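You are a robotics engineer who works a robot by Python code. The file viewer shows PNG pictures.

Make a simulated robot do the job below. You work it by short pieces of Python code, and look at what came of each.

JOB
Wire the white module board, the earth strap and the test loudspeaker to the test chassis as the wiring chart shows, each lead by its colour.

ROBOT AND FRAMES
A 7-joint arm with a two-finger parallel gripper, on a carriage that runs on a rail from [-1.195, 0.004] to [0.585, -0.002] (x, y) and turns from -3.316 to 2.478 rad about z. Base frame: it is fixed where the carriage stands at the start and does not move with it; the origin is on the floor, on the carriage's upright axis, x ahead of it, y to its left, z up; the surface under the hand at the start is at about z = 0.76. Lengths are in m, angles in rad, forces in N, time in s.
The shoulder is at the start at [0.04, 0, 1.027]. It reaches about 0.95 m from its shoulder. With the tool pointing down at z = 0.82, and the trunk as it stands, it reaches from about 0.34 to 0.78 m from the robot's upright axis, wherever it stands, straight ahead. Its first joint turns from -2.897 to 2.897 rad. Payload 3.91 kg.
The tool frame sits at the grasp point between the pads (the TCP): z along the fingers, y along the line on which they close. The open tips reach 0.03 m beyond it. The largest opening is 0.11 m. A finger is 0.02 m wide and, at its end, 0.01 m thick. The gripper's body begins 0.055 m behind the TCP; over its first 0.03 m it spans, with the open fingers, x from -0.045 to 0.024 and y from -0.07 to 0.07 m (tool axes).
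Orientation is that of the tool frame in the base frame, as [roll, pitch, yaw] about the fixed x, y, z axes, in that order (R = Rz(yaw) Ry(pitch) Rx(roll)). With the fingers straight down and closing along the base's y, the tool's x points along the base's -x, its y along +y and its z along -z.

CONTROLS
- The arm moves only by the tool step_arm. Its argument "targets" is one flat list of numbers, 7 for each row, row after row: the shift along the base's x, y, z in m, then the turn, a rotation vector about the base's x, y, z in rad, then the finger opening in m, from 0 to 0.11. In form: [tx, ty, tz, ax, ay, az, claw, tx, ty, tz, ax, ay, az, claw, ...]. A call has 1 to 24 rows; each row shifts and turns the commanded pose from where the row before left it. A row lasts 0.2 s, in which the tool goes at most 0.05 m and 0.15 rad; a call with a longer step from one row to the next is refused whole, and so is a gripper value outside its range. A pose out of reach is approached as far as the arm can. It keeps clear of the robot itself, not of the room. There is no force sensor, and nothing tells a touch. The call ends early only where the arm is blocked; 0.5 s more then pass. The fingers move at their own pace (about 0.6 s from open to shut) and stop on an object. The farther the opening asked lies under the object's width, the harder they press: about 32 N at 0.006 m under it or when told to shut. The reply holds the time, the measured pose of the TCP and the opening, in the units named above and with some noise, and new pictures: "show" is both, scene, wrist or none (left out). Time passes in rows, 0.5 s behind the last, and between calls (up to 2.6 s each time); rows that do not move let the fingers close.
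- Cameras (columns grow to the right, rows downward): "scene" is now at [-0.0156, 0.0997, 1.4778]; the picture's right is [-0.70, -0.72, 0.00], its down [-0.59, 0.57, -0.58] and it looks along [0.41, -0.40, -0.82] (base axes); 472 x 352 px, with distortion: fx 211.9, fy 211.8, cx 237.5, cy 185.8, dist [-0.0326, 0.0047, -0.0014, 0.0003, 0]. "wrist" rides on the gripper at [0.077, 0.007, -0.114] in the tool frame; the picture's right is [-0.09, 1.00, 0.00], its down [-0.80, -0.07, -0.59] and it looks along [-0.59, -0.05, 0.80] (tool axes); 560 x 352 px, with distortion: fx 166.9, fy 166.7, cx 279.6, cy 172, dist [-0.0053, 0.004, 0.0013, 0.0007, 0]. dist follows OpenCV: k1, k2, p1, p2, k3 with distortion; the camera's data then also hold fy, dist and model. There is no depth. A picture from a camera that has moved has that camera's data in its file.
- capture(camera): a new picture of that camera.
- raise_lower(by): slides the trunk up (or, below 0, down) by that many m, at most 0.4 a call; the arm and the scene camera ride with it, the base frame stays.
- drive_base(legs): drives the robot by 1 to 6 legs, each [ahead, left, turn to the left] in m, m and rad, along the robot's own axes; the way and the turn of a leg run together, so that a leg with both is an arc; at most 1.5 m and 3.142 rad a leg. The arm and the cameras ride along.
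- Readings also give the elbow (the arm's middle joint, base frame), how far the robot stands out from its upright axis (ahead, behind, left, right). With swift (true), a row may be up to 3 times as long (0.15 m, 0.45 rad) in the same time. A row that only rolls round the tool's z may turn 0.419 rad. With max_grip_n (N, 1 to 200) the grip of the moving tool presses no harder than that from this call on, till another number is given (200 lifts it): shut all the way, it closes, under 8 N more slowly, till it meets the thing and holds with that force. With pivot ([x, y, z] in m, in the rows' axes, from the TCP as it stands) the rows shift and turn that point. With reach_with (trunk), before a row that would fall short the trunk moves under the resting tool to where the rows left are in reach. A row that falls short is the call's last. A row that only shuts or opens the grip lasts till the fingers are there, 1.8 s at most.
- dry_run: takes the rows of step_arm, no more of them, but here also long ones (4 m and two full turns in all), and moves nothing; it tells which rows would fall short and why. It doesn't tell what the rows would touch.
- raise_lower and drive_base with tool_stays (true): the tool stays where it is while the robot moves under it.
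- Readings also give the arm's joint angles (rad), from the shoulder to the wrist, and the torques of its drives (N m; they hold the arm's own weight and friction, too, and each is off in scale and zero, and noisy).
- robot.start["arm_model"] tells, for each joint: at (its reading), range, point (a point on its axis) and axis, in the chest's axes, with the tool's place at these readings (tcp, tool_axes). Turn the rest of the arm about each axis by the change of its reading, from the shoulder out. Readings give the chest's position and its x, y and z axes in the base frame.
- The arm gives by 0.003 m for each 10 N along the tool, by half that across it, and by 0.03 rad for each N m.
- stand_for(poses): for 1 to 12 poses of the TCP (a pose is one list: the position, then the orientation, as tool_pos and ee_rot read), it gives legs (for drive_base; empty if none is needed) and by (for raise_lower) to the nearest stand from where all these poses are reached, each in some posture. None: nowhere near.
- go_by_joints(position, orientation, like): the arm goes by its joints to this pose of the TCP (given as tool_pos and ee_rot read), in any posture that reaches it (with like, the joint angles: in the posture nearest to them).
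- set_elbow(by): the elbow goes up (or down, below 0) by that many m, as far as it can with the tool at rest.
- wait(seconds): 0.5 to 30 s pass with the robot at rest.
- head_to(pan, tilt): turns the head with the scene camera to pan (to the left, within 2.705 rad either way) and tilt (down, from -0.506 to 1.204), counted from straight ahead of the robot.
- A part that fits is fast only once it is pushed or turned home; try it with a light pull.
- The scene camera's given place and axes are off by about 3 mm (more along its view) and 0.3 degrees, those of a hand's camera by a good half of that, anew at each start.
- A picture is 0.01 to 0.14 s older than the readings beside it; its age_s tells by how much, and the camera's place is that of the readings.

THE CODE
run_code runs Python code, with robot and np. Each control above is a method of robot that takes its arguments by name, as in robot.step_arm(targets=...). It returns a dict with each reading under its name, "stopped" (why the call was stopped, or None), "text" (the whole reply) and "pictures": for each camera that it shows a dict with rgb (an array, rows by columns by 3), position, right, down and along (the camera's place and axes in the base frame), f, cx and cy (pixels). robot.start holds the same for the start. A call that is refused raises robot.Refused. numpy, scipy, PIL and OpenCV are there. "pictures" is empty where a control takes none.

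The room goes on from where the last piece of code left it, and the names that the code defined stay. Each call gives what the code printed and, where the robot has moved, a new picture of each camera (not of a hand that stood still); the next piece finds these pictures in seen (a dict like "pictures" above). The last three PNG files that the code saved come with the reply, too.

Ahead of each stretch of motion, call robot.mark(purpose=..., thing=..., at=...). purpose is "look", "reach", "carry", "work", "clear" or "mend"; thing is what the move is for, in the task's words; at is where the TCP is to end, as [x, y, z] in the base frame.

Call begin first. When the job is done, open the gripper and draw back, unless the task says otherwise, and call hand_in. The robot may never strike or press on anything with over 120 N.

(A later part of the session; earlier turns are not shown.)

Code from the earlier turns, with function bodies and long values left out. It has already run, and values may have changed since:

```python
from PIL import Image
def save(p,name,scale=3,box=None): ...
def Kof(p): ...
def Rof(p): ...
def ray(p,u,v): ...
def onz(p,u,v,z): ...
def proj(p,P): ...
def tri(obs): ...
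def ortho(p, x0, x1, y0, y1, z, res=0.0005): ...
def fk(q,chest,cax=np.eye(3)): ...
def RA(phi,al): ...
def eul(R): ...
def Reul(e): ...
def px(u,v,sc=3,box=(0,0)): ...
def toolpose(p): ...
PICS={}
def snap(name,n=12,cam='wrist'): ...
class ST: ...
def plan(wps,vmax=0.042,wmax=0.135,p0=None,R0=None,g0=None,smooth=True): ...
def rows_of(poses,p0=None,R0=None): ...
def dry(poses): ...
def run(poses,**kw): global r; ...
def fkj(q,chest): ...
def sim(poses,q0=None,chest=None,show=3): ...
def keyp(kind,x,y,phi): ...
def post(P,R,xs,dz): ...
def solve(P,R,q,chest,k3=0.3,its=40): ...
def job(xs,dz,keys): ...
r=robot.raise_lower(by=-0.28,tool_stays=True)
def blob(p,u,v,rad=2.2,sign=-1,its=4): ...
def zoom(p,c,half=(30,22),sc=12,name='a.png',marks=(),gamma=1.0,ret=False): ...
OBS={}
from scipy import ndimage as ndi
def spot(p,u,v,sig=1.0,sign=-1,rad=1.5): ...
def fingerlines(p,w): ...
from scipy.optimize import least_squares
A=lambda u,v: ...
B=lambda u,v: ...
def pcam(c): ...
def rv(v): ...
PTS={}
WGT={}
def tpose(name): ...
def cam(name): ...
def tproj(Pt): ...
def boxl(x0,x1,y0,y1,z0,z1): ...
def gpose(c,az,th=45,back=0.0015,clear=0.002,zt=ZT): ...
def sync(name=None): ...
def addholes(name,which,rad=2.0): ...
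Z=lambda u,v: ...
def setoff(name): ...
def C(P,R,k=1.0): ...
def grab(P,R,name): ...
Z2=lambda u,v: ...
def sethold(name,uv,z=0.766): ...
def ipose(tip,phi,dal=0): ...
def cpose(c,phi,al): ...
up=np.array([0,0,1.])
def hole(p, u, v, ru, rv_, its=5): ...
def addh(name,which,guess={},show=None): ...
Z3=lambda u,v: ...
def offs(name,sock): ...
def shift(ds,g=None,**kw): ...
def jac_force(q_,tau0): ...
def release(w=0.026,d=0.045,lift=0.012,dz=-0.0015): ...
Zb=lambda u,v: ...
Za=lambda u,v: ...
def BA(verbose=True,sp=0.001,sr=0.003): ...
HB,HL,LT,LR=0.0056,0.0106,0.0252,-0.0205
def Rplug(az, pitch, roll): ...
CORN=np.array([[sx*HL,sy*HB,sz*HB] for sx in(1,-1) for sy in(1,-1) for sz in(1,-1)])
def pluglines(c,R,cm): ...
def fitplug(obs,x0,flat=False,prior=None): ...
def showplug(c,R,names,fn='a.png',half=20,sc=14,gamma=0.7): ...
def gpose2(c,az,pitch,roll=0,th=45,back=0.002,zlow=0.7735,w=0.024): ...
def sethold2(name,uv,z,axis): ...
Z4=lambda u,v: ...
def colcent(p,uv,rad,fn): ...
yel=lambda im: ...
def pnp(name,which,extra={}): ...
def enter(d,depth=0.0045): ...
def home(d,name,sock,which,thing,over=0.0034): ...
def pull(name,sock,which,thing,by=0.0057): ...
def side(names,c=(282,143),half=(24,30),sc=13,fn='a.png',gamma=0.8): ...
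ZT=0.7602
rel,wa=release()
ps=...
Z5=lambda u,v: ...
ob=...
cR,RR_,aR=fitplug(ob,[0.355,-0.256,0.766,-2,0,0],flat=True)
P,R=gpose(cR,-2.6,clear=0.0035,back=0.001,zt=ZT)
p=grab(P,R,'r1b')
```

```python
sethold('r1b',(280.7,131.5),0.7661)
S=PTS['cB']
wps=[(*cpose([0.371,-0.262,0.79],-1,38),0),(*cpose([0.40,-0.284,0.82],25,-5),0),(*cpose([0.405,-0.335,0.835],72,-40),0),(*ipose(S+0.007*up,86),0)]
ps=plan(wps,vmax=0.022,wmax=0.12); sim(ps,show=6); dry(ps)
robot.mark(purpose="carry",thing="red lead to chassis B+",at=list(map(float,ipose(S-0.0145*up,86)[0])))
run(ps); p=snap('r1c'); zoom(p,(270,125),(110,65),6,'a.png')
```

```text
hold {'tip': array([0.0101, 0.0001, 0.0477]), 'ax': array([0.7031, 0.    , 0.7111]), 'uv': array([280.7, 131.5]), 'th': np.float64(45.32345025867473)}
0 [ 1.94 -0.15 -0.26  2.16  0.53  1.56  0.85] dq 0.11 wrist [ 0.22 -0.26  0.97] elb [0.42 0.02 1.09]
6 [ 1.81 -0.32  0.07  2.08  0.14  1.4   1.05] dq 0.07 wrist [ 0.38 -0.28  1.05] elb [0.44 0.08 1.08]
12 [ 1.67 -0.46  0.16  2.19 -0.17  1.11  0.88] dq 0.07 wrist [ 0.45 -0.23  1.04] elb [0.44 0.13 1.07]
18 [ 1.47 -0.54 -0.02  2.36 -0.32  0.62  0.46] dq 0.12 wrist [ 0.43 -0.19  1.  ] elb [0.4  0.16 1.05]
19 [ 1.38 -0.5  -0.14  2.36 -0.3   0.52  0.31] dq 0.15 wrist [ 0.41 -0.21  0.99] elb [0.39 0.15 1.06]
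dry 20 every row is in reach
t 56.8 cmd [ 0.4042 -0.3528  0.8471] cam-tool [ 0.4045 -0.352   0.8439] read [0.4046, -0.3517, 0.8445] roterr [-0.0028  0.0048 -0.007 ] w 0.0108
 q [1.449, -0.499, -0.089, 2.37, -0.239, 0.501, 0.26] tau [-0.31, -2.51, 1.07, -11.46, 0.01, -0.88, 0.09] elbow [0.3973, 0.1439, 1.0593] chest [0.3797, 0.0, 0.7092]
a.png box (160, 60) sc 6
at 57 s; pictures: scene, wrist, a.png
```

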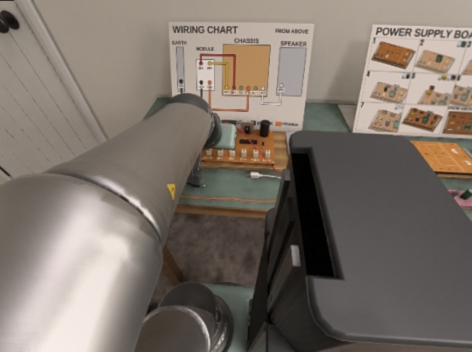

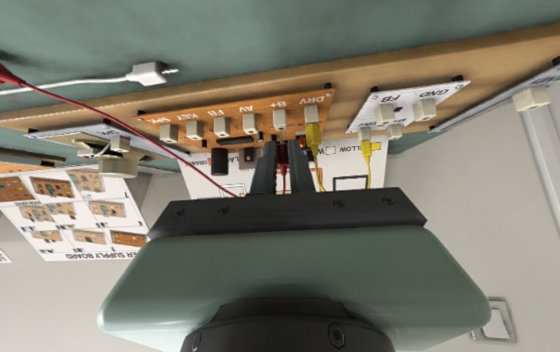

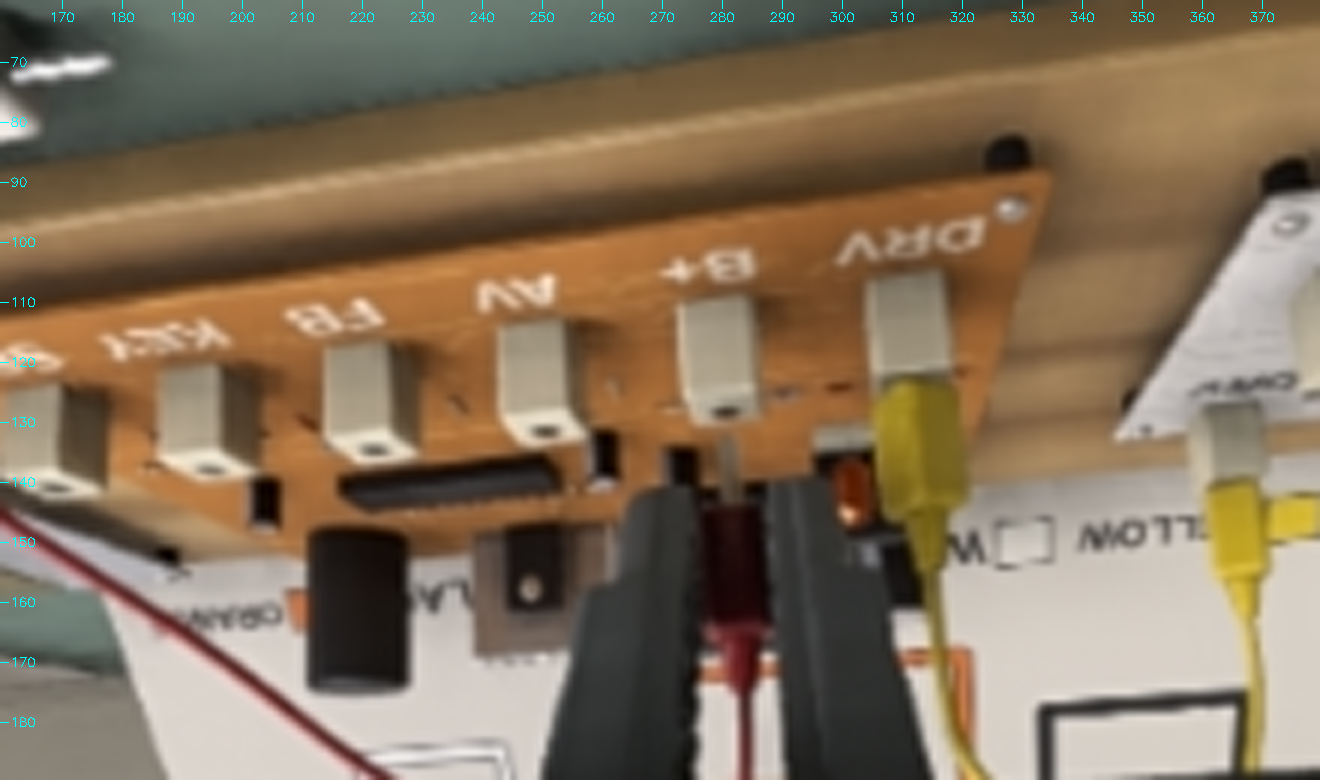

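```python
addh('r1c',['cB','cAV','cFB','cKEY','cSPK','mGND','mFB','eGND'],show='b.png')
Z6=lambda u,v:px(u,v,6,(160,60)); OBS['r1c','k_wh']=Z6(1024,542)
for n in ['mGND','mFB','eGND','cSPK']: WGT['r1c',n]=0.6
BA(False); sethold('r1b',(280.7,131.5),PTS['t_blk'][2]); d=offs('r1c','cB'); setoff('r1c'); side(['r1b','r1c'],gamma=0.6)
```

```text
cB [280.68 128.29] d [-0.03  0.14]
cAV [250.59 131.52] d [-0.03  0.04]
cFB [222.   134.63] d [ 0.06 -0.07]
cKEY [194.78 137.98] d [0.22 0.2 ]
cSPK [163.61 142.61] d [-4.76  1.88]
mGND [431.7  120.31] d [5.29 2.14]
mFB [385.08 122.49] d [-0.91  0.09]
eGND [533.98 107.39] d [-0.03 -0.44]
big r1c cSPK [ 4.5794 -1.724 ]
big r1c mGND [-4.7953 -1.876 ]
hold {'tip': array([0.0102, 0.0001, 0.0477]), 'ax': array([0.7031, 0.    , 0.7111]), 'uv': array([280.7, 131.5]), 'th': np.float64(45.32342784661741)}
tip-socket mm [-0.22  0.5   3.66] along view -0.49 lateral -0.27 axis [-0.0046 -0.0033 -1.    ]
off [ 0.1  0.6 -3.5] [-3.3  4.6 -6.5]
at 57 s; pictures: b.png, a.png
```

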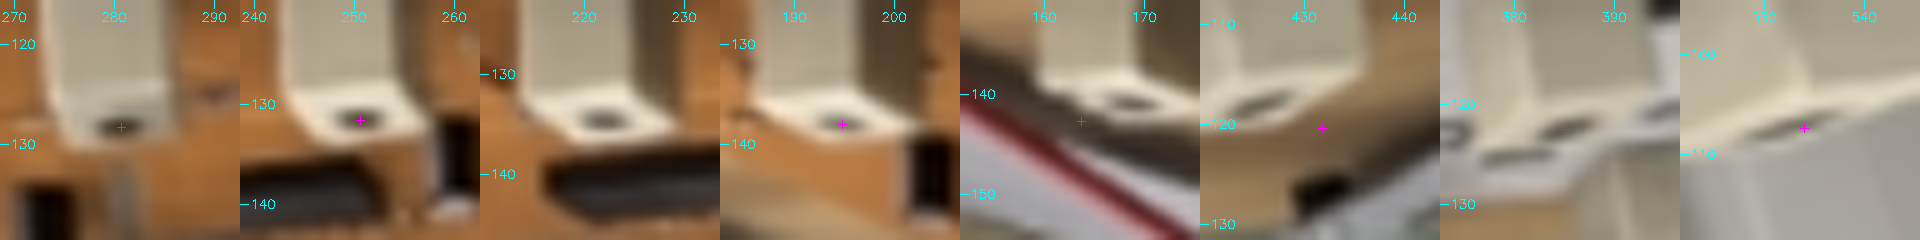

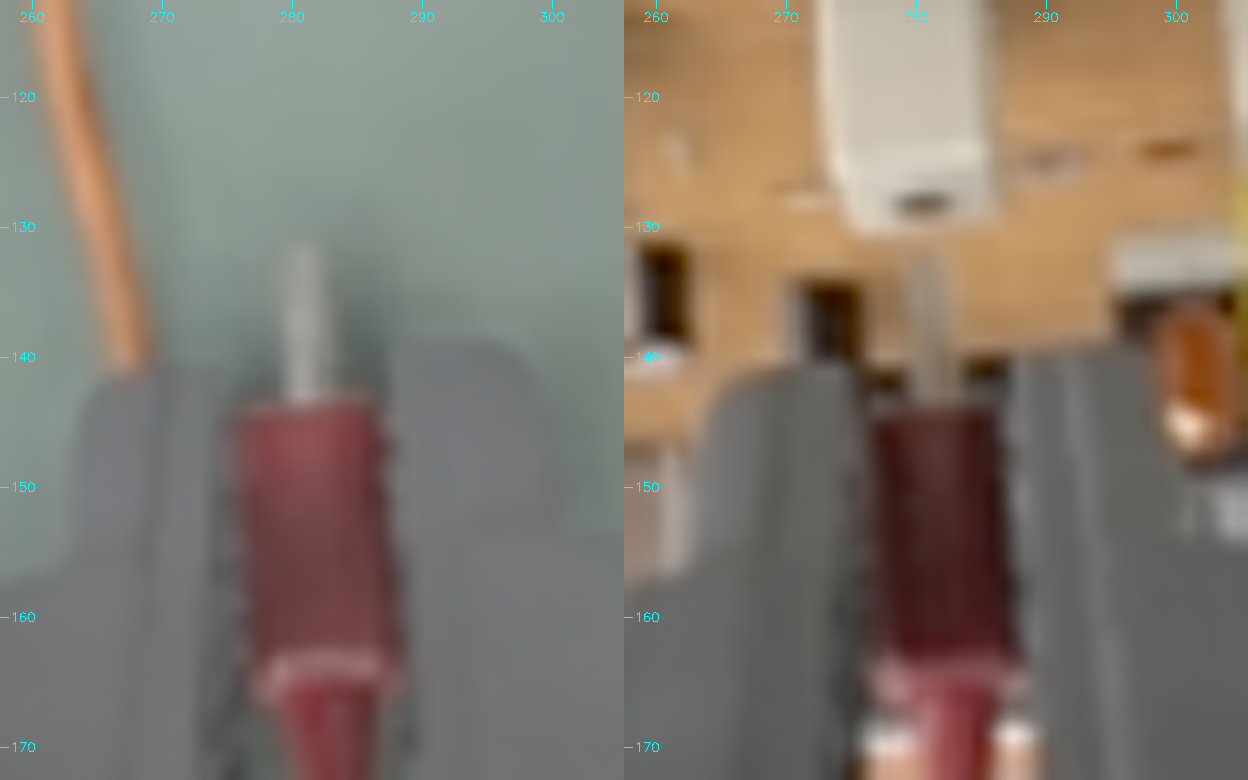

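```python
for n in ['cSPK','mGND','mFB']: del OBS['r1c',n]
BA(False); d=offs('r1c','cB'); tau0=r['joint torques']
robot.mark(purpose="work",thing="press red plug into chassis B+",at=list(map(float,ipose(PTS['cB']-0.0145*up,86)[0])))
enter(d,0.0055); p=snap('r1d'); pnp('r1d',['cAV','cFB','cKEY']); d=offs('r1d','cB'); print('F',jac_force(r,tau0)); setoff('r1d'); side(['r1c','r1d'],gamma=0.6)
```

```text
tip-socket mm [-0.08  0.92  3.96] along view -0.92 lateral -0.17 axis [-0.0042 -0.0031 -1.    ]
t 58.0 cmd [ 0.4043 -0.3537  0.8376] cam-tool [ 0.405  -0.3522  0.8373] read [0.4043, -0.3537, 0.8366] roterr [-0.0023 -0.0046 -0.0075] w 0.0108
 q [1.449, -0.49, -0.094, 2.388, -0.237, 0.471, 0.264] tau [-0.69, -1.92, 1.47, -10.21, 0.12, -0.59, 0.08] elbow [0.3981, 0.1398, 1.0619] chest [0.3797, 0.0, 0.7093]
cAV [251.22 138.9 ] d [1.19 0.97]
cFB [223.3  144.46] d [2.1  3.18]
cKEY [194.18 145.03] d [0.49 0.52]
big r1d cFB [-0.9537 -2.1394]
tip-socket mm [-0.48  0.76 -4.13] along view -0.72 lateral -0.55 axis [ 0.004 -0.002 -1.   ]
F [-1.1764 -0.8849  2.0156]
off [-0.5  1.7 -1.6] [-2.  -4.  -6.8]
at 58 s; pictures: scene, wrist, a.png
```

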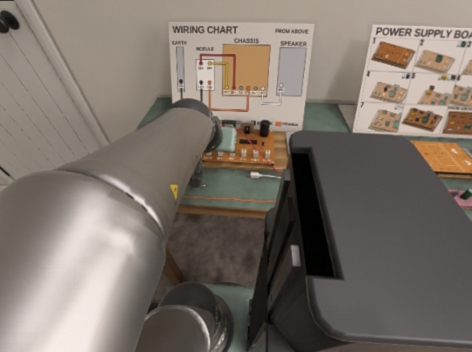

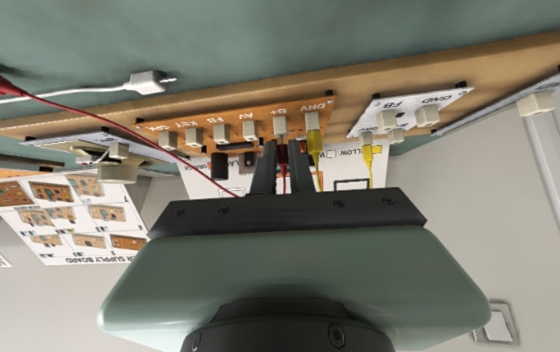

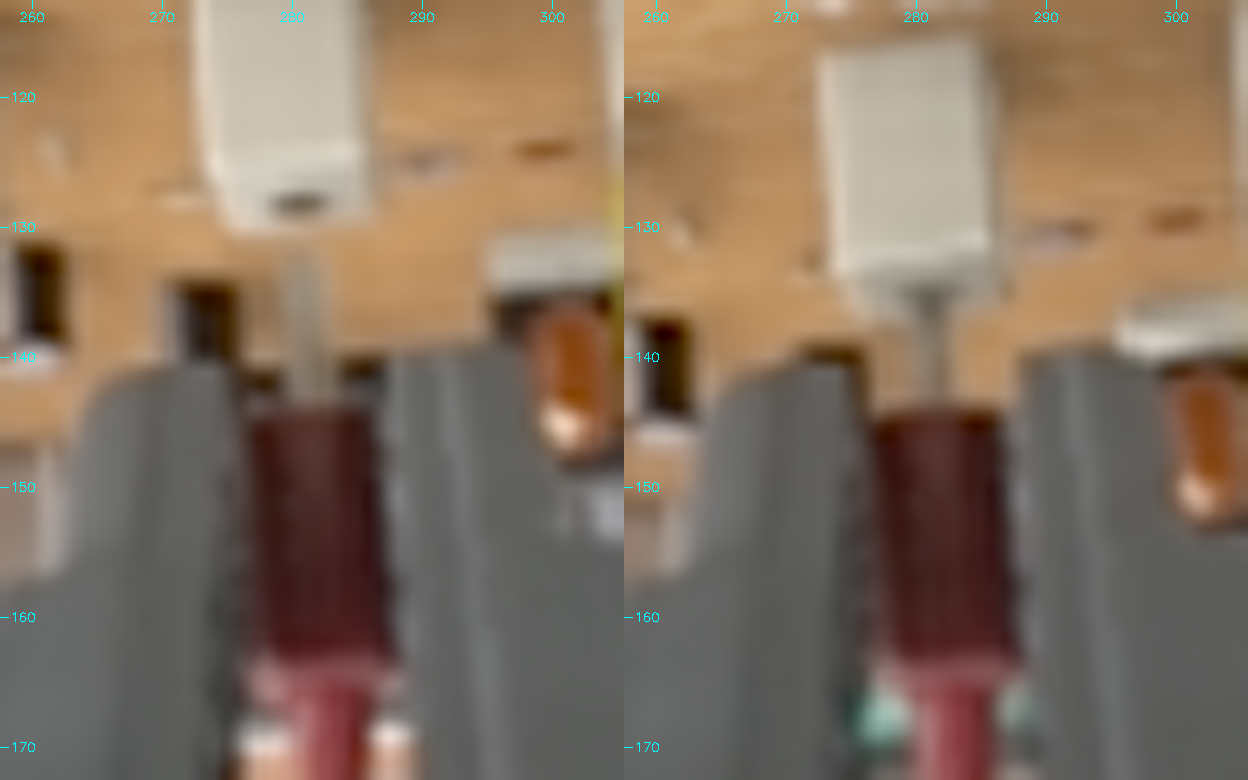

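```python
def hole2(p,c,X,guess=None,search=3.0):
    g=np.asarray(p['rgb'],float).mean(2); a=np.linspace(0,2*np.pi,16,endpoint=False); circ=np.stack([np.cos(a),np.sin(a),0*a],1)
    uv0=proj(c,X)[0]; core=np.vstack([proj(c,X+rr*circ) for rr in(0.0006,0.0014)])-uv0; ring=proj(c,X+0.0045*circ)-uv0
    u0=uv0 if guess is None else np.array(guess)
    ds=np.arange(-search,search+.01,0.1); DU,DV=np.meshgrid(ds,ds); cu=u0[0]+DU.ravel();cv=u0[1]+DV.ravel()
    gs=ndi.spline_filter(g)
    smp=lambda o:ndi.map_coordinates(gs,[cv[:,None]+o[None,:,1],cu[:,None]+o[None,:,0]],prefilter=False,mode='nearest')
    cr=smp(core).mean(1); rg=smp(ring); ok=np.percentile(rg,15,axis=1)-cr
    k=np.argmax(ok); near=(cu-cu[k])**2+(cv-cv[k])**2<0.8**2; k2=np.argmin(np.where(near,cr,1e9))
    return (float(cu[k2]),float(cv[k2])),ok[k]
def addh(name,which,guess={},show=None):
    c=cam(name); tiles=[]; out=[]
    for n in which:
        m,q=hole2(PICS[name],c,PTS[n],guess.get(n)); dd=np.array(m)-proj(c,PTS[n])[0]
        if q>12: OBS[name,n]=m; WGT[name,n]=max(0.25,0.04/np.linalg.norm(PTS[n]-c['position']))
        out.append('%s %s q%d'%(n,np.round(dd,1),q)); tiles.append(zoom(PICS[name],m,(12,12),9,marks=[m],ret=True))
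    print(name,'; '.join(out))
    if show: Image.fromarray(np.hstack(tiles)).save(show)
addh('r1d',['cAV','cFB','cKEY','cSPK','mGND','mFB','eGND'],show='b.png'); BA(False); d=offs('r1d','cB')
W_=['cAV','cFB','cKEY','mGND','mFB']
d,F=home(d,'r1e','cB',W_,'')
if d[2]<-0.0138:
    pull('r1f','cB',W_,'red plug in chassis B+'); side(['r1e','r1f'],gamma=0.6)
else: side(['r1d','r1e'],gamma=0.6)
```

```text
r1d cAV [-0.6 -0.5] q53; cFB [-0.8 -0.3] q42; cKEY [-0.5 -0.5] q63; cSPK [-0.3 -0.4] q19; mGND [ 0.1 -0.2] q36; mFB [-0.1 -0.2] q55; eGND [ 1.2 -0.7] q28
tip-socket mm [ 0.08  0.34 -3.77] along view -0.34 lateral 0.04 axis [ 0.003 -0.002 -1.   ]
t 59.3 cmd [ 0.4043 -0.3537  0.8235] cam-tool [ 0.4049 -0.3526  0.825 ] read [0.4035, -0.3529, 0.8261] roterr [-0.0124 -0.0035 -0.0073] w 0.0108
 q [1.457, -0.485, -0.091, 2.419, -0.248, 0.426, 0.272] tau [-0.6, 1.06, 0.85, -4.46, 0.22, 0.78, 0.09] elbow [0.398, 0.1394, 1.0619] chest [0.3797, 0.0002, 0.7093]
r1e cAV [ 0.9 -0.7] q47; cFB [ 1.  -0.3] q19; cKEY [ 0.6 -0.7] q41; mGND [3.  2.3] q24; mFB [ 0.1 -0.1] q23
big r1e mGND [-0.6749 -1.4993]
big r1e mFB [1.3248 0.6134]
tip-socket mm [ -0.57  -0.79 -14.91] along view 0.83 lateral -0.47 axis [-0.0034 -0.0125 -0.9999]
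F [-0.6843 -3.7255 11.8688]
off [-0.2  0.6  1.3] [-12.5   3.3  -8.5]
t 60.0 cmd [ 0.4043 -0.3537  0.8292] cam-tool [ 0.4045 -0.3509  0.8278] read [0.4037, -0.3533, 0.8264] roterr [-0.002   0.0001 -0.0096] w 0.0108
 q [1.457, -0.482, -0.087, 2.41, -0.248, 0.442, 0.276] tau [-1.71, -2.56, 1.24, -11.41, 0.27, -0.73, 0.0] elbow [0.4011, 0.1409, 1.0636] chest [0.3796, -0.0002, 0.709]
r1f cAV [-0.4  1.2] q51; cFB [-0.5  1.6] q14; cKEY [-1.   1.4] q40; mGND [0.5 2.1] q17; mFB [1.  1.4] q41
big r1e mGND [-0.6955 -1.4466]
big r1e mFB [1.5599 0.6218]
tip-socket mm [  0.07   0.98 -14.02] along view -0.98 lateral 0.0 axis [-0.001  -0.0017 -1.    ]
F [-2.1519 -0.5642 -0.0466]
off [ 0.3  2.  -3.1] [-1.7  1.  -7.5]
at 60 s; pictures: scene, wrist, b.png, a.png
```

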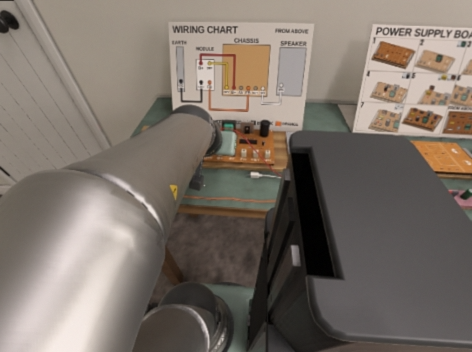

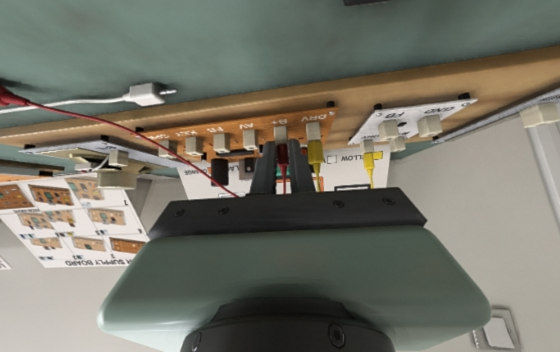

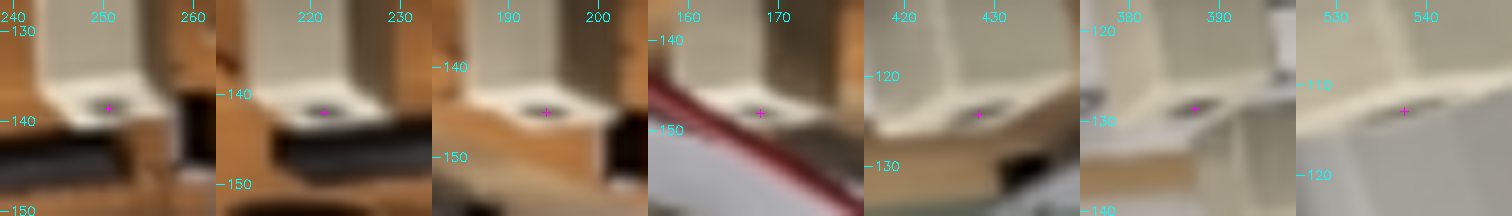

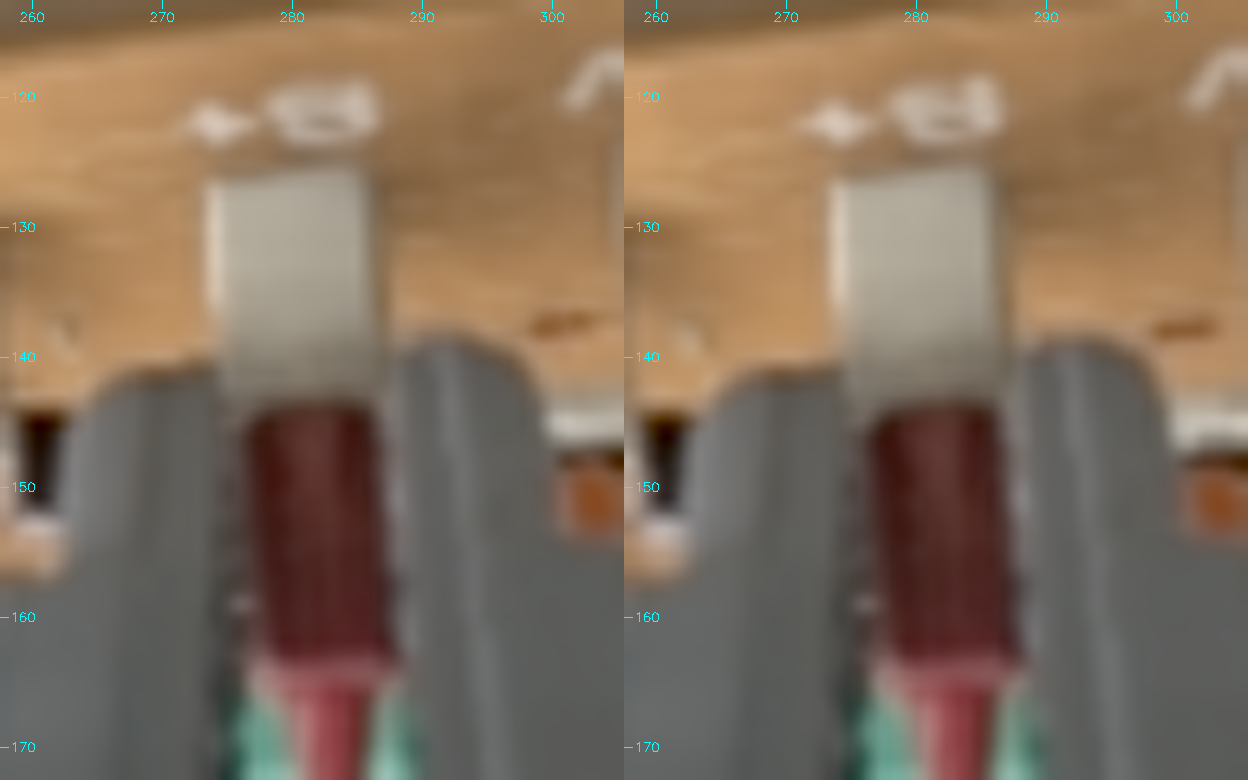

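```python
def drop(*names):
    for k in [k for k in OBS if k[0] in names]: del OBS[k]
drop('r1e','y2f','y1f','y1g','y1e','y2e')
c=cam('r1f'); print([onz(c,26,101,z) for z in (0.766,0.775,0.785)])
rel,wa=release(w=0.020)
ps=rel+plan([wa,([0.35,-0.30,0.915],RA(115,-18),0.024),([0.245,-0.30,0.885],RA(155,18),0.026)],p0=rel[-1][0],g0=0.020)
sim(ps,show=6); dry(ps)
robot.mark(purpose="clear",thing="red plug in chassis B+",at=list(map(float,wa[0])))
run(ps[:6]); snap('r1g')
robot.mark(purpose="reach",thing="red lead, module-end plug",at=[0.21,-0.30,0.80])
run(ps[6:]); p=snap('r2a')
zoom(PICS['r1g'],(165,100),(165,85),4,'a.png'); zoom(p,(270,105),(110,90),6,'b.png')
```

```text
[array([ 0.215 , -0.3087,  0.766 ]), array([ 0.2366, -0.2991,  0.775 ]), array([ 0.2606, -0.2884,  0.785 ])]
0 [ 1.45 -0.48 -0.1   2.4  -0.24  0.45  0.26] dq 0.01 wrist [ 0.41 -0.21  0.97] elb [0.4  0.14 1.06]
6 [ 1.24 -0.57 -0.31  2.14 -0.13  1.   -0.13] dq 0.14 wrist [ 0.37 -0.2   1.08] elb [0.35 0.16 1.05]
12 [ 1.16 -0.3  -0.58  1.84 -0.17  1.5  -0.89] dq 0.12 wrist [ 0.31 -0.29  1.12] elb [0.37 0.07 1.08]
16 [ 1.25 -0.17 -0.57  1.84 -0.4   1.51 -1.34] dq 0.1 wrist [ 0.3  -0.33  1.08] elb [0.39 0.02 1.09]
dry 17 every row is in reach
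t 62.2 cmd [ 0.3976 -0.3115  0.8914] cam-tool [ 0.4    -0.3105  0.888 ] read [0.3987, -0.3117, 0.8901] roterr [-0.0006 -0.0012 -0.0042] w 0.0217
 q [1.456, -0.572, -0.14, 2.227, -0.033, 0.85, -0.112] tau [-0.27, -1.14, 1.51, -11.07, 0.1, -0.75, 0.08] elbow [0.3963, 0.1715, 1.0483] chest [0.3797, -0.0001, 0.7092]
t 65.0 cmd [ 0.245 -0.3    0.885] cam-tool [ 0.2448 -0.3003  0.8827] read [0.2431, -0.3005, 0.8822] roterr [ 0.0001  0.0037 -0.0032] w 0.0254
 q [1.33, -0.162, -0.503, 1.852, -0.393, 1.497, -1.347] tau [-0.33, -5.79, 0.95, -10.74, -0.06, 0.17, 0.02] elbow [0.3962, 0.0237, 1.0889] chest [0.3797, -0.0001, 0.7091]
a.png box (0, 15) sc 4
b.png box (160, 15) sc 6
at 65 s; pictures: scene, wrist, a.png, b.png
```

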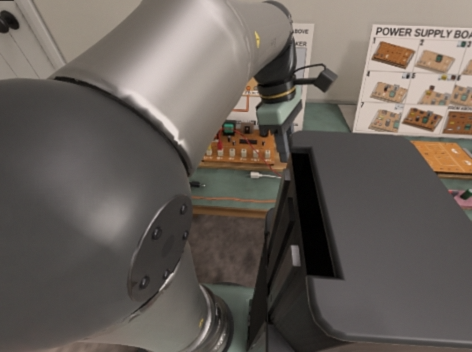

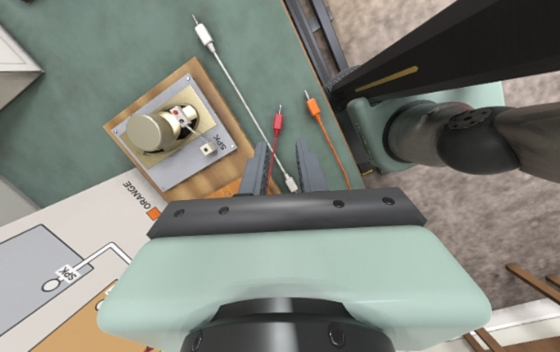

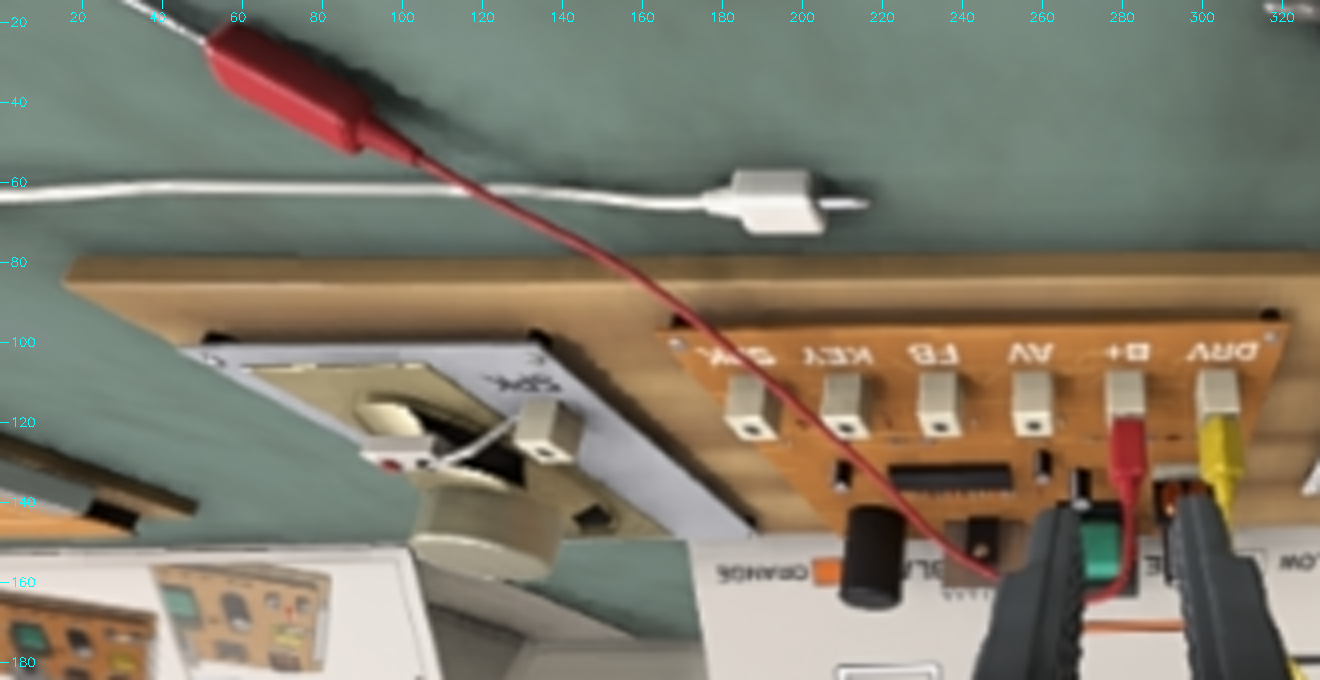

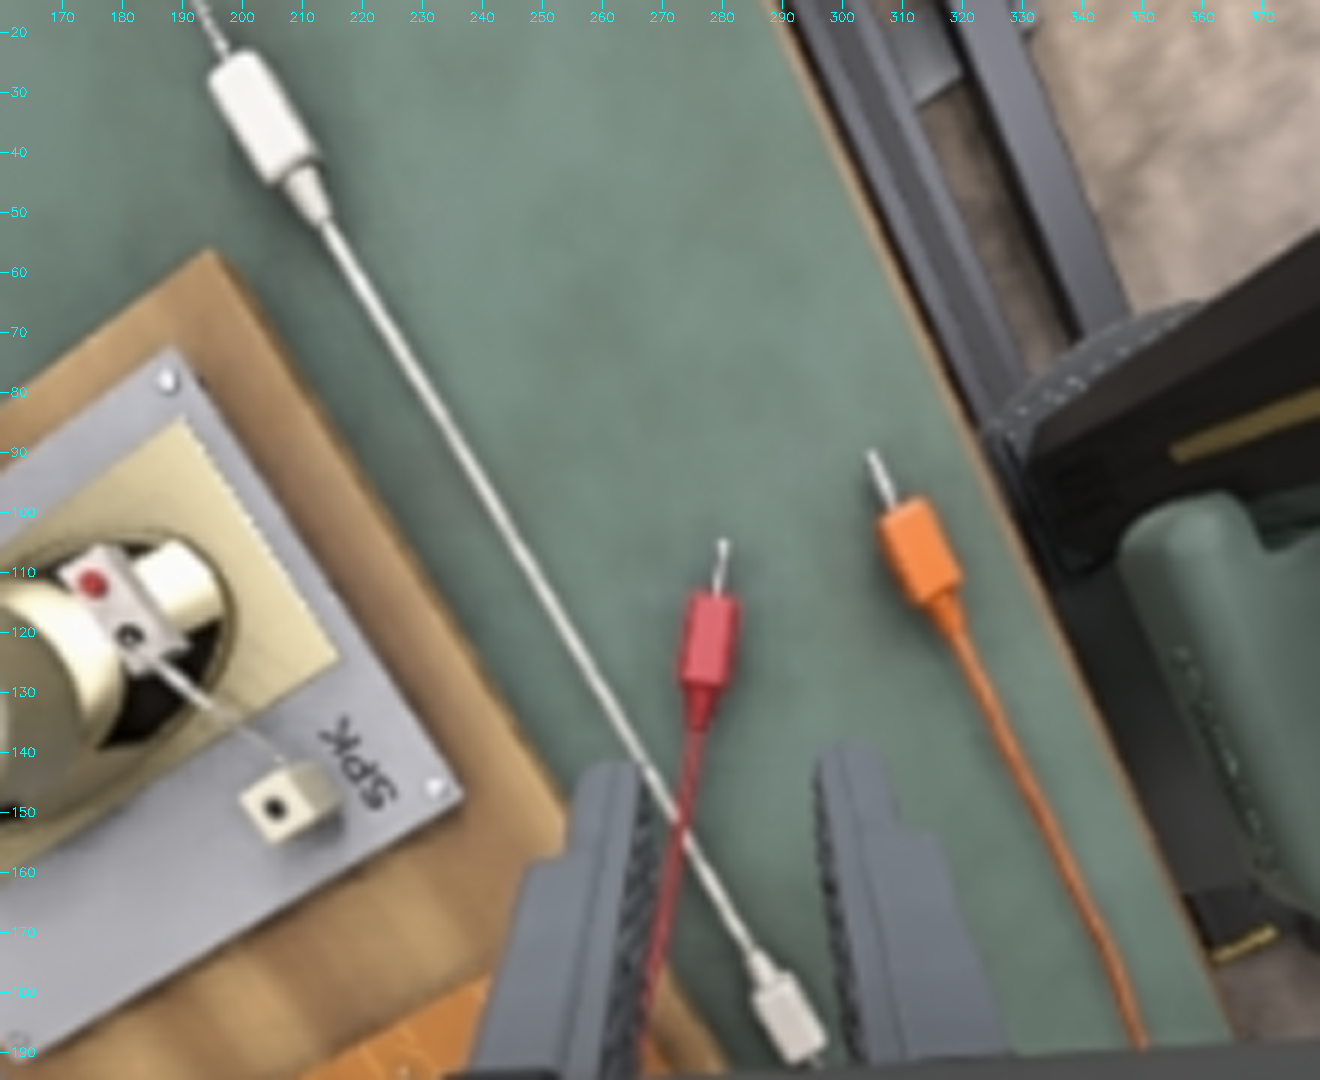

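```python
Zg=lambda u,v:px(u,v,4,(0,15)); Zr=lambda u,v:px(u,v,6,(160,15))
addh('r1g',['cAV','cFB','cKEY','cSPK','sSPK','mFB','mGND']); addh('r2a',['sSPK'])
OBS['r2a','ss1']=spot(PICS['r2a'],*Zr(168,381),sign=1,sig=1.2); OBS['w1','ss1']=spot(PICS['w1'],307.2,99.8,sign=1,sig=0.8); WGT['r2a','ss1']=0.6;WGT['w1','ss1']=0.4
OBS['r2a','bc2']=Zr(211,247); OBS['w1','bc2']=(316,88.3); OBS['r1g','bc2']=Zg(62,287)
for a in ['r2a','w1','r1g']: WGT[a,'bc2']=0.7
BA()
ob={'r2a':[('tip',Zr(724,539)),('rel',Zr(698,732)),('c',Zr(690,591)),('c',Zr(741,595)),('c',Zr(679,686)),('c',Zr(731,690))],'r1g':[('rel',Zg(419,157)),('c',Zg(205,62)),('c',Zg(354,155)),('c',Zg(232,22)),('c',Zg(374,102))]}
cR,RR_,aR=fitplug(ob,[0.212,-0.28,0.767,142,5,0]); showplug(cR,RR_,['r2a','r1g'],half=45,sc=8)
```

```text
r1g cAV [ 0.8 -0.8] q108; cFB [ 0.8 -0.7] q107; cKEY [ 0.7 -0.8] q100; cSPK [ 0.9 -0.8] q107; sSPK [ 0.9 -0.8] q78; mFB [ 0.5 -0.7] q83; mGND [ 0.2 -0.7] q69
r2a sSPK [-0.5 -0.3] q161
dt [ 1.4664 -1.7771  0.4286] [0.3739 0.3355 0.5094] dr [ 2.1173 -1.3719  0.7836] [1.2746 1.3554 1.4761] gap 1.4845782827832843
rms 0.11856154986105878
bc [ 0.6799 -0.3447  0.7699] [1.  0.6 1.8]
bc2 [ 0.0906 -0.3428  0.7713] [1.2 0.9 1.3]
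cAV [ 0.3706 -0.379   0.799 ] [0.3 0.3 0.4]
cB [ 0.4026 -0.3791  0.799 ] [0.3 0.3 0.4]
cDRV [ 0.4345 -0.3792  0.799 ] [0.3 0.3 0.4]
cFB [ 0.3386 -0.3789  0.799 ] [0.3 0.3 0.4]
cKEY [ 0.3067 -0.3787  0.799 ] [0.4 0.4 0.4]
cSPK [ 0.2747 -0.3786  0.799 ] [0.5 0.4 0.4]
eGND [ 0.6398 -0.3968  0.7991] [0.6 0.5 0.6]
es1 [ 0.6494 -0.3663  0.7806] [0.8 0.8 2.1]
es2 [ 0.6492 -0.4967  0.7808] [0.8 1.7 1.8]
es3 [ 0.6252 -0.4951  0.7843] [0.8 1.6 1.8]
mB [ 0.5485 -0.4526  0.799 ] [0.5 0.5 0.4]
mDRV [ 0.5104 -0.4525  0.799 ] [0.4 0.4 0.4]
mFB [ 0.5107 -0.3945  0.799 ] [0.4 0.4 0.4]
mGND [ 0.5486 -0.3947  0.799 ] [0.4 0.4 0.4]
sSPK [ 0.1957 -0.3903  0.7991] [0.6 0.6 0.6]
screw [ 0.4492 -0.3582  0.7812] [0.5 0.4 0.6]
ss1 [ 0.1093 -0.3624  0.7813] [0.9 0.9 1.7]
t_blk [ 0.4299 -0.2757  0.7661] [0.4 0.4 0.6]
t_or [ 0.5746 -0.2394  0.7645] [0.7 1.1 2.5]
r1f [ 0.1 -0.9 -1.8  0.3  1.4  1.4]
r1g [-0.8  0.2  1.3 -0.4  0.8 -0.8]
r2a [0.2 0.3 0.  0.2 0.3 0.6]
plug [ 0.2126 -0.29    0.7655] az,pitch,roll [134.4   8.2 -22.5] sd [0.3 0.3 0.6 1.1 1.2 3.3] cost 40.3 tip [ 0.1951 -0.2721  0.762 ] lowest corner 0.7568
at 65 s; pictures: a.png
```

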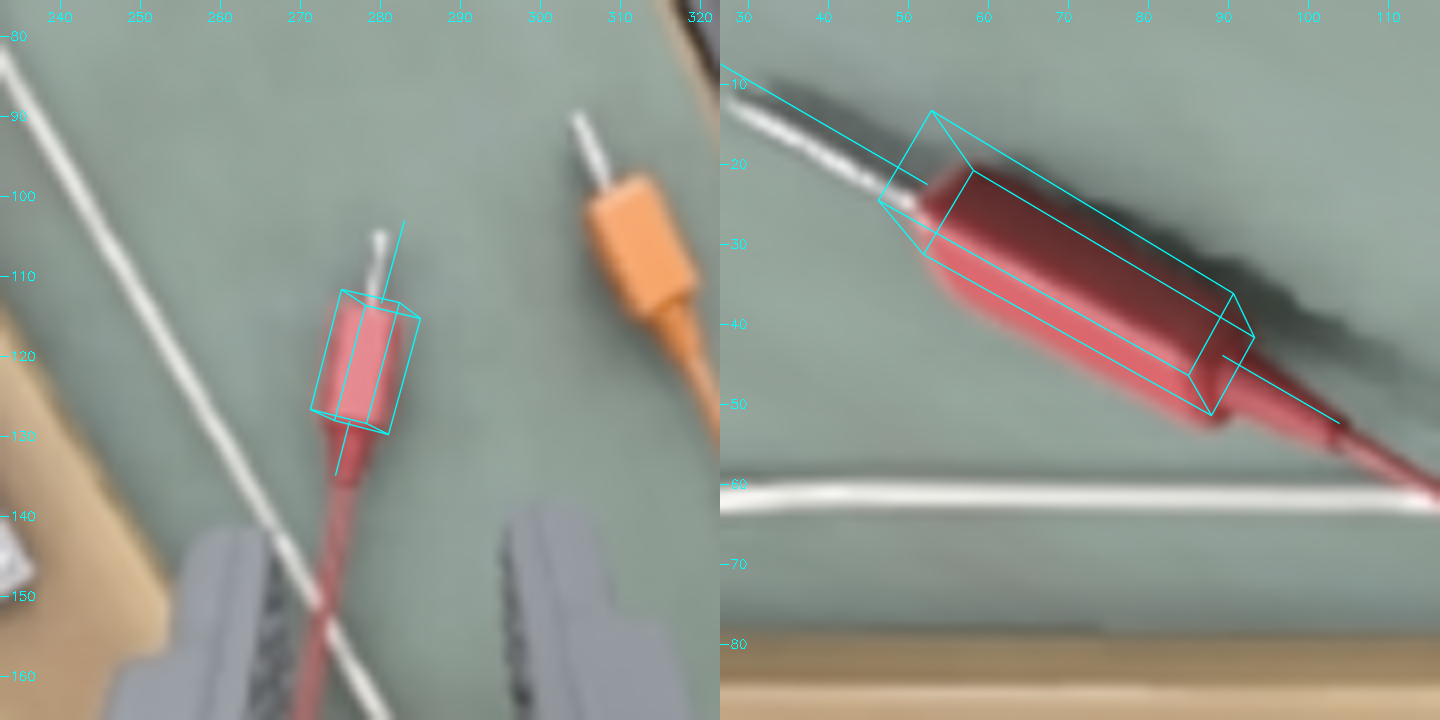

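```python
def fitplug(obs,x0,flat=False,prior=None,hb=0.0054,hl=0.0104):
    cs={a:cam(a) for a in obs}
    def res(x):
        c=x[:3]*1e-3;R=Rplug(*x[3:]);e=[]
        for a,l in obs.items():
            for k,uv in l:
                s_=max(0.5,0.0006*167/((c-cs[a]['position'])@cs[a]['along']))
                if k=='tip': e+=list((proj(cs[a],c+R[:,0]*LT)[0]-uv)/s_)
                elif k=='rel': e+=list((proj(cs[a],c+R[:,0]*LR)[0]-uv)/s_/1.3)
                elif k=='mid': e+=list((proj(cs[a],c)[0]-uv)/s_)
                elif k=='c':
                    d=proj(cs[a],CORN@R.T+c)-uv; e+=list(d[np.argmin((d**2).sum(1))]/s_)
                else: # f/b, l/r, t/u
                    q=np.array([hl if k[0]=='f' else -hl,hb if k[1]=='l' else -hb,hb if k[2]=='t' else -hb]); e+=list((proj(cs[a],c+R@q)[0]-uv)/s_)
        if flat: e+=[(x[2]-766.1)/0.1,x[4]/0.1,x[5]/0.1]
        if prior is not None: e+=list(prior(c,R))
        return np.r_[e,(x[3:]-np.array(x0[3:]))/60]
    o=least_squares(res,np.r_[np.array(x0[:3])*1e3,x0[3:]]); x=o.x; sd=np.sqrt(np.diag(np.linalg.inv(o.jac.T@o.jac)))
    c=x[:3]*1e-3;R=Rplug(*x[3:]); print('plug',c,'az,pitch,roll',np.round(x[3:],1),'sd',np.round(sd,1),'cost',round(o.cost,1),'tip',c+R[:,0]*LT,'lowest corner',(CORN@R.T+c)[:,2].min().round(4)); return c,R,x[3:]
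ob={'r2a':[('tip',Zr(724,539)),('rel',Zr(698,732)),('flt',Zr(690,591)),('frt',Zr(741,595)),('blt',Zr(679,686)),('brt',Zr(731,690))],
    'r1g':[('rel',(104.3,54)),('fru',(57,19.3)),('frt',(51,25.5)),('flt',(55.5,35.5)),('blt',(88.7,53.5)),('brt',(86,46))]}
cR,RR_,aR=fitplug(ob,[0.212,-0.28,0.767,142,5,0]); showplug(cR,RR_,['r2a','r1g'],half=55,sc=7)
```

```text
plug [ 0.2141 -0.2912  0.7678] az,pitch,roll [142.4  11.6  -3.2] sd [0.3 0.2 0.4 0.8 1.2 2.5] cost 13.3 tip [ 0.1945 -0.2761  0.7627] lowest corner 0.7599
at 65 s; pictures: a.png
```

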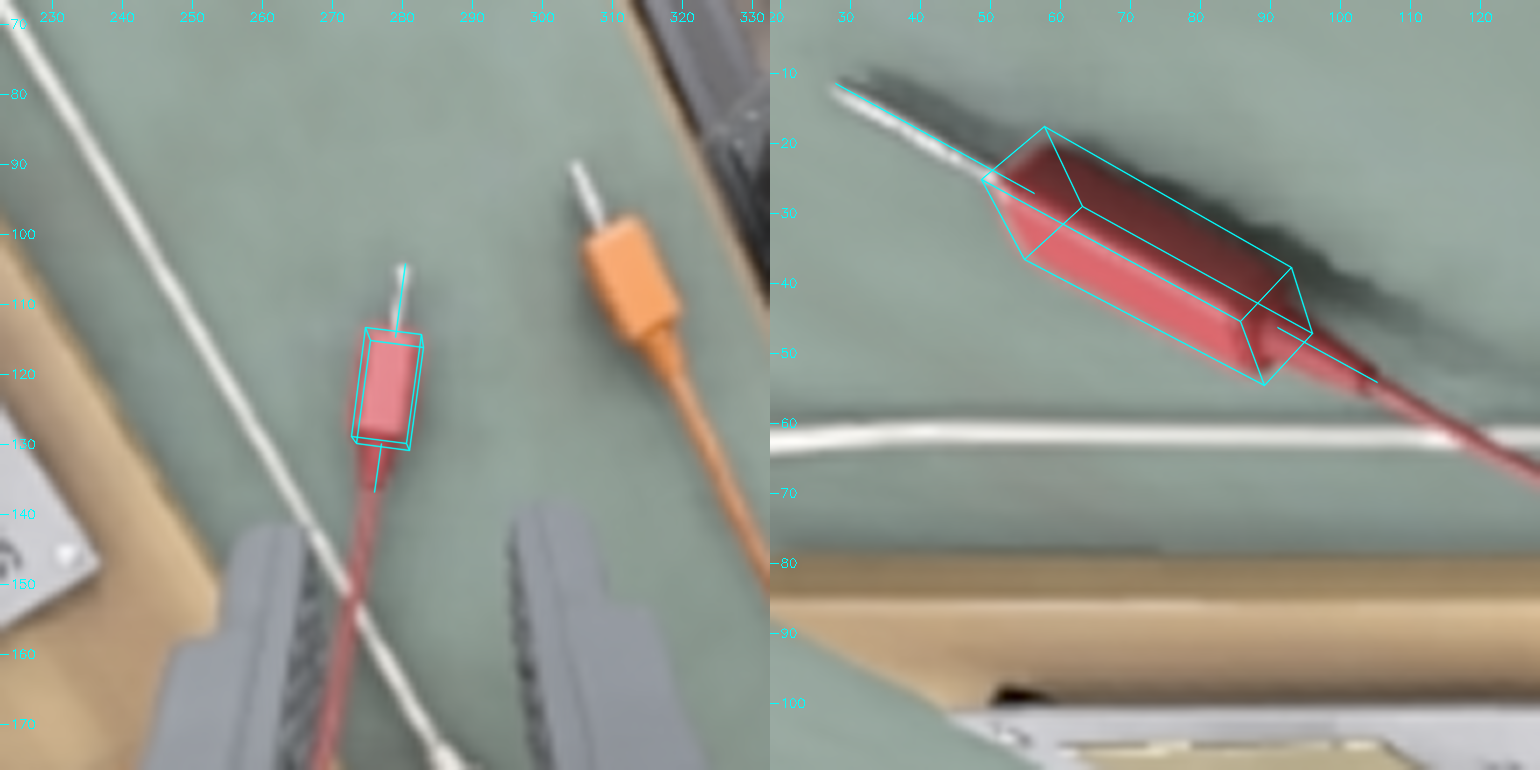

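```python
P,R=gpose2(cR,142.4,11.6,roll=-1,zlow=0.7622,back=-0.0036); print(P,R.T@(cR-P)); setoff('r2a')
ps=plan([(*C(P-0.014*R[:,2]+[0,0,0.012],R),0.024)],vmax=0.028); run(ps); p=snap('r2b')
addh('r2b',['sSPK']); OBS['r2b','ss1']=spot(p,*proj(cam('r2b'),PTS['ss1'])[0],sign=1,sig=1.4,rad=2.5); WGT['r2b','ss1']=0.8
showplug(cR,RR_,['r2b'],half=30,sc=14); zoom(p,(250,110),(130,90),5,'b.png')
```

```text
[ 0.2237 -0.299   0.7931] [-0.0036  0.      0.0279]
off [-0.  -0.  -2.3] [ 0.3  4.  -2.6]
t 66.2 cmd [ 0.2297 -0.3038  0.819 ] cam-tool [ 0.2297 -0.3028  0.8175] read [0.2295, -0.3034, 0.8163] roterr [-0.0028  0.0041 -0.0015] w 0.0246
 q [1.34, 0.002, -0.494, 1.957, -0.532, 1.456, -1.054] tau [-0.85, -8.61, 0.41, -9.75, -0.23, 0.33, 0.0] elbow [0.4081, -0.039, 1.0884] chest [0.3797, -0.0001, 0.7091]
r2b sSPK [ 0.1 -0.4] q21
b.png box (120, 20) sc 5
at 66 s; pictures: scene, wrist, a.png, b.png
```

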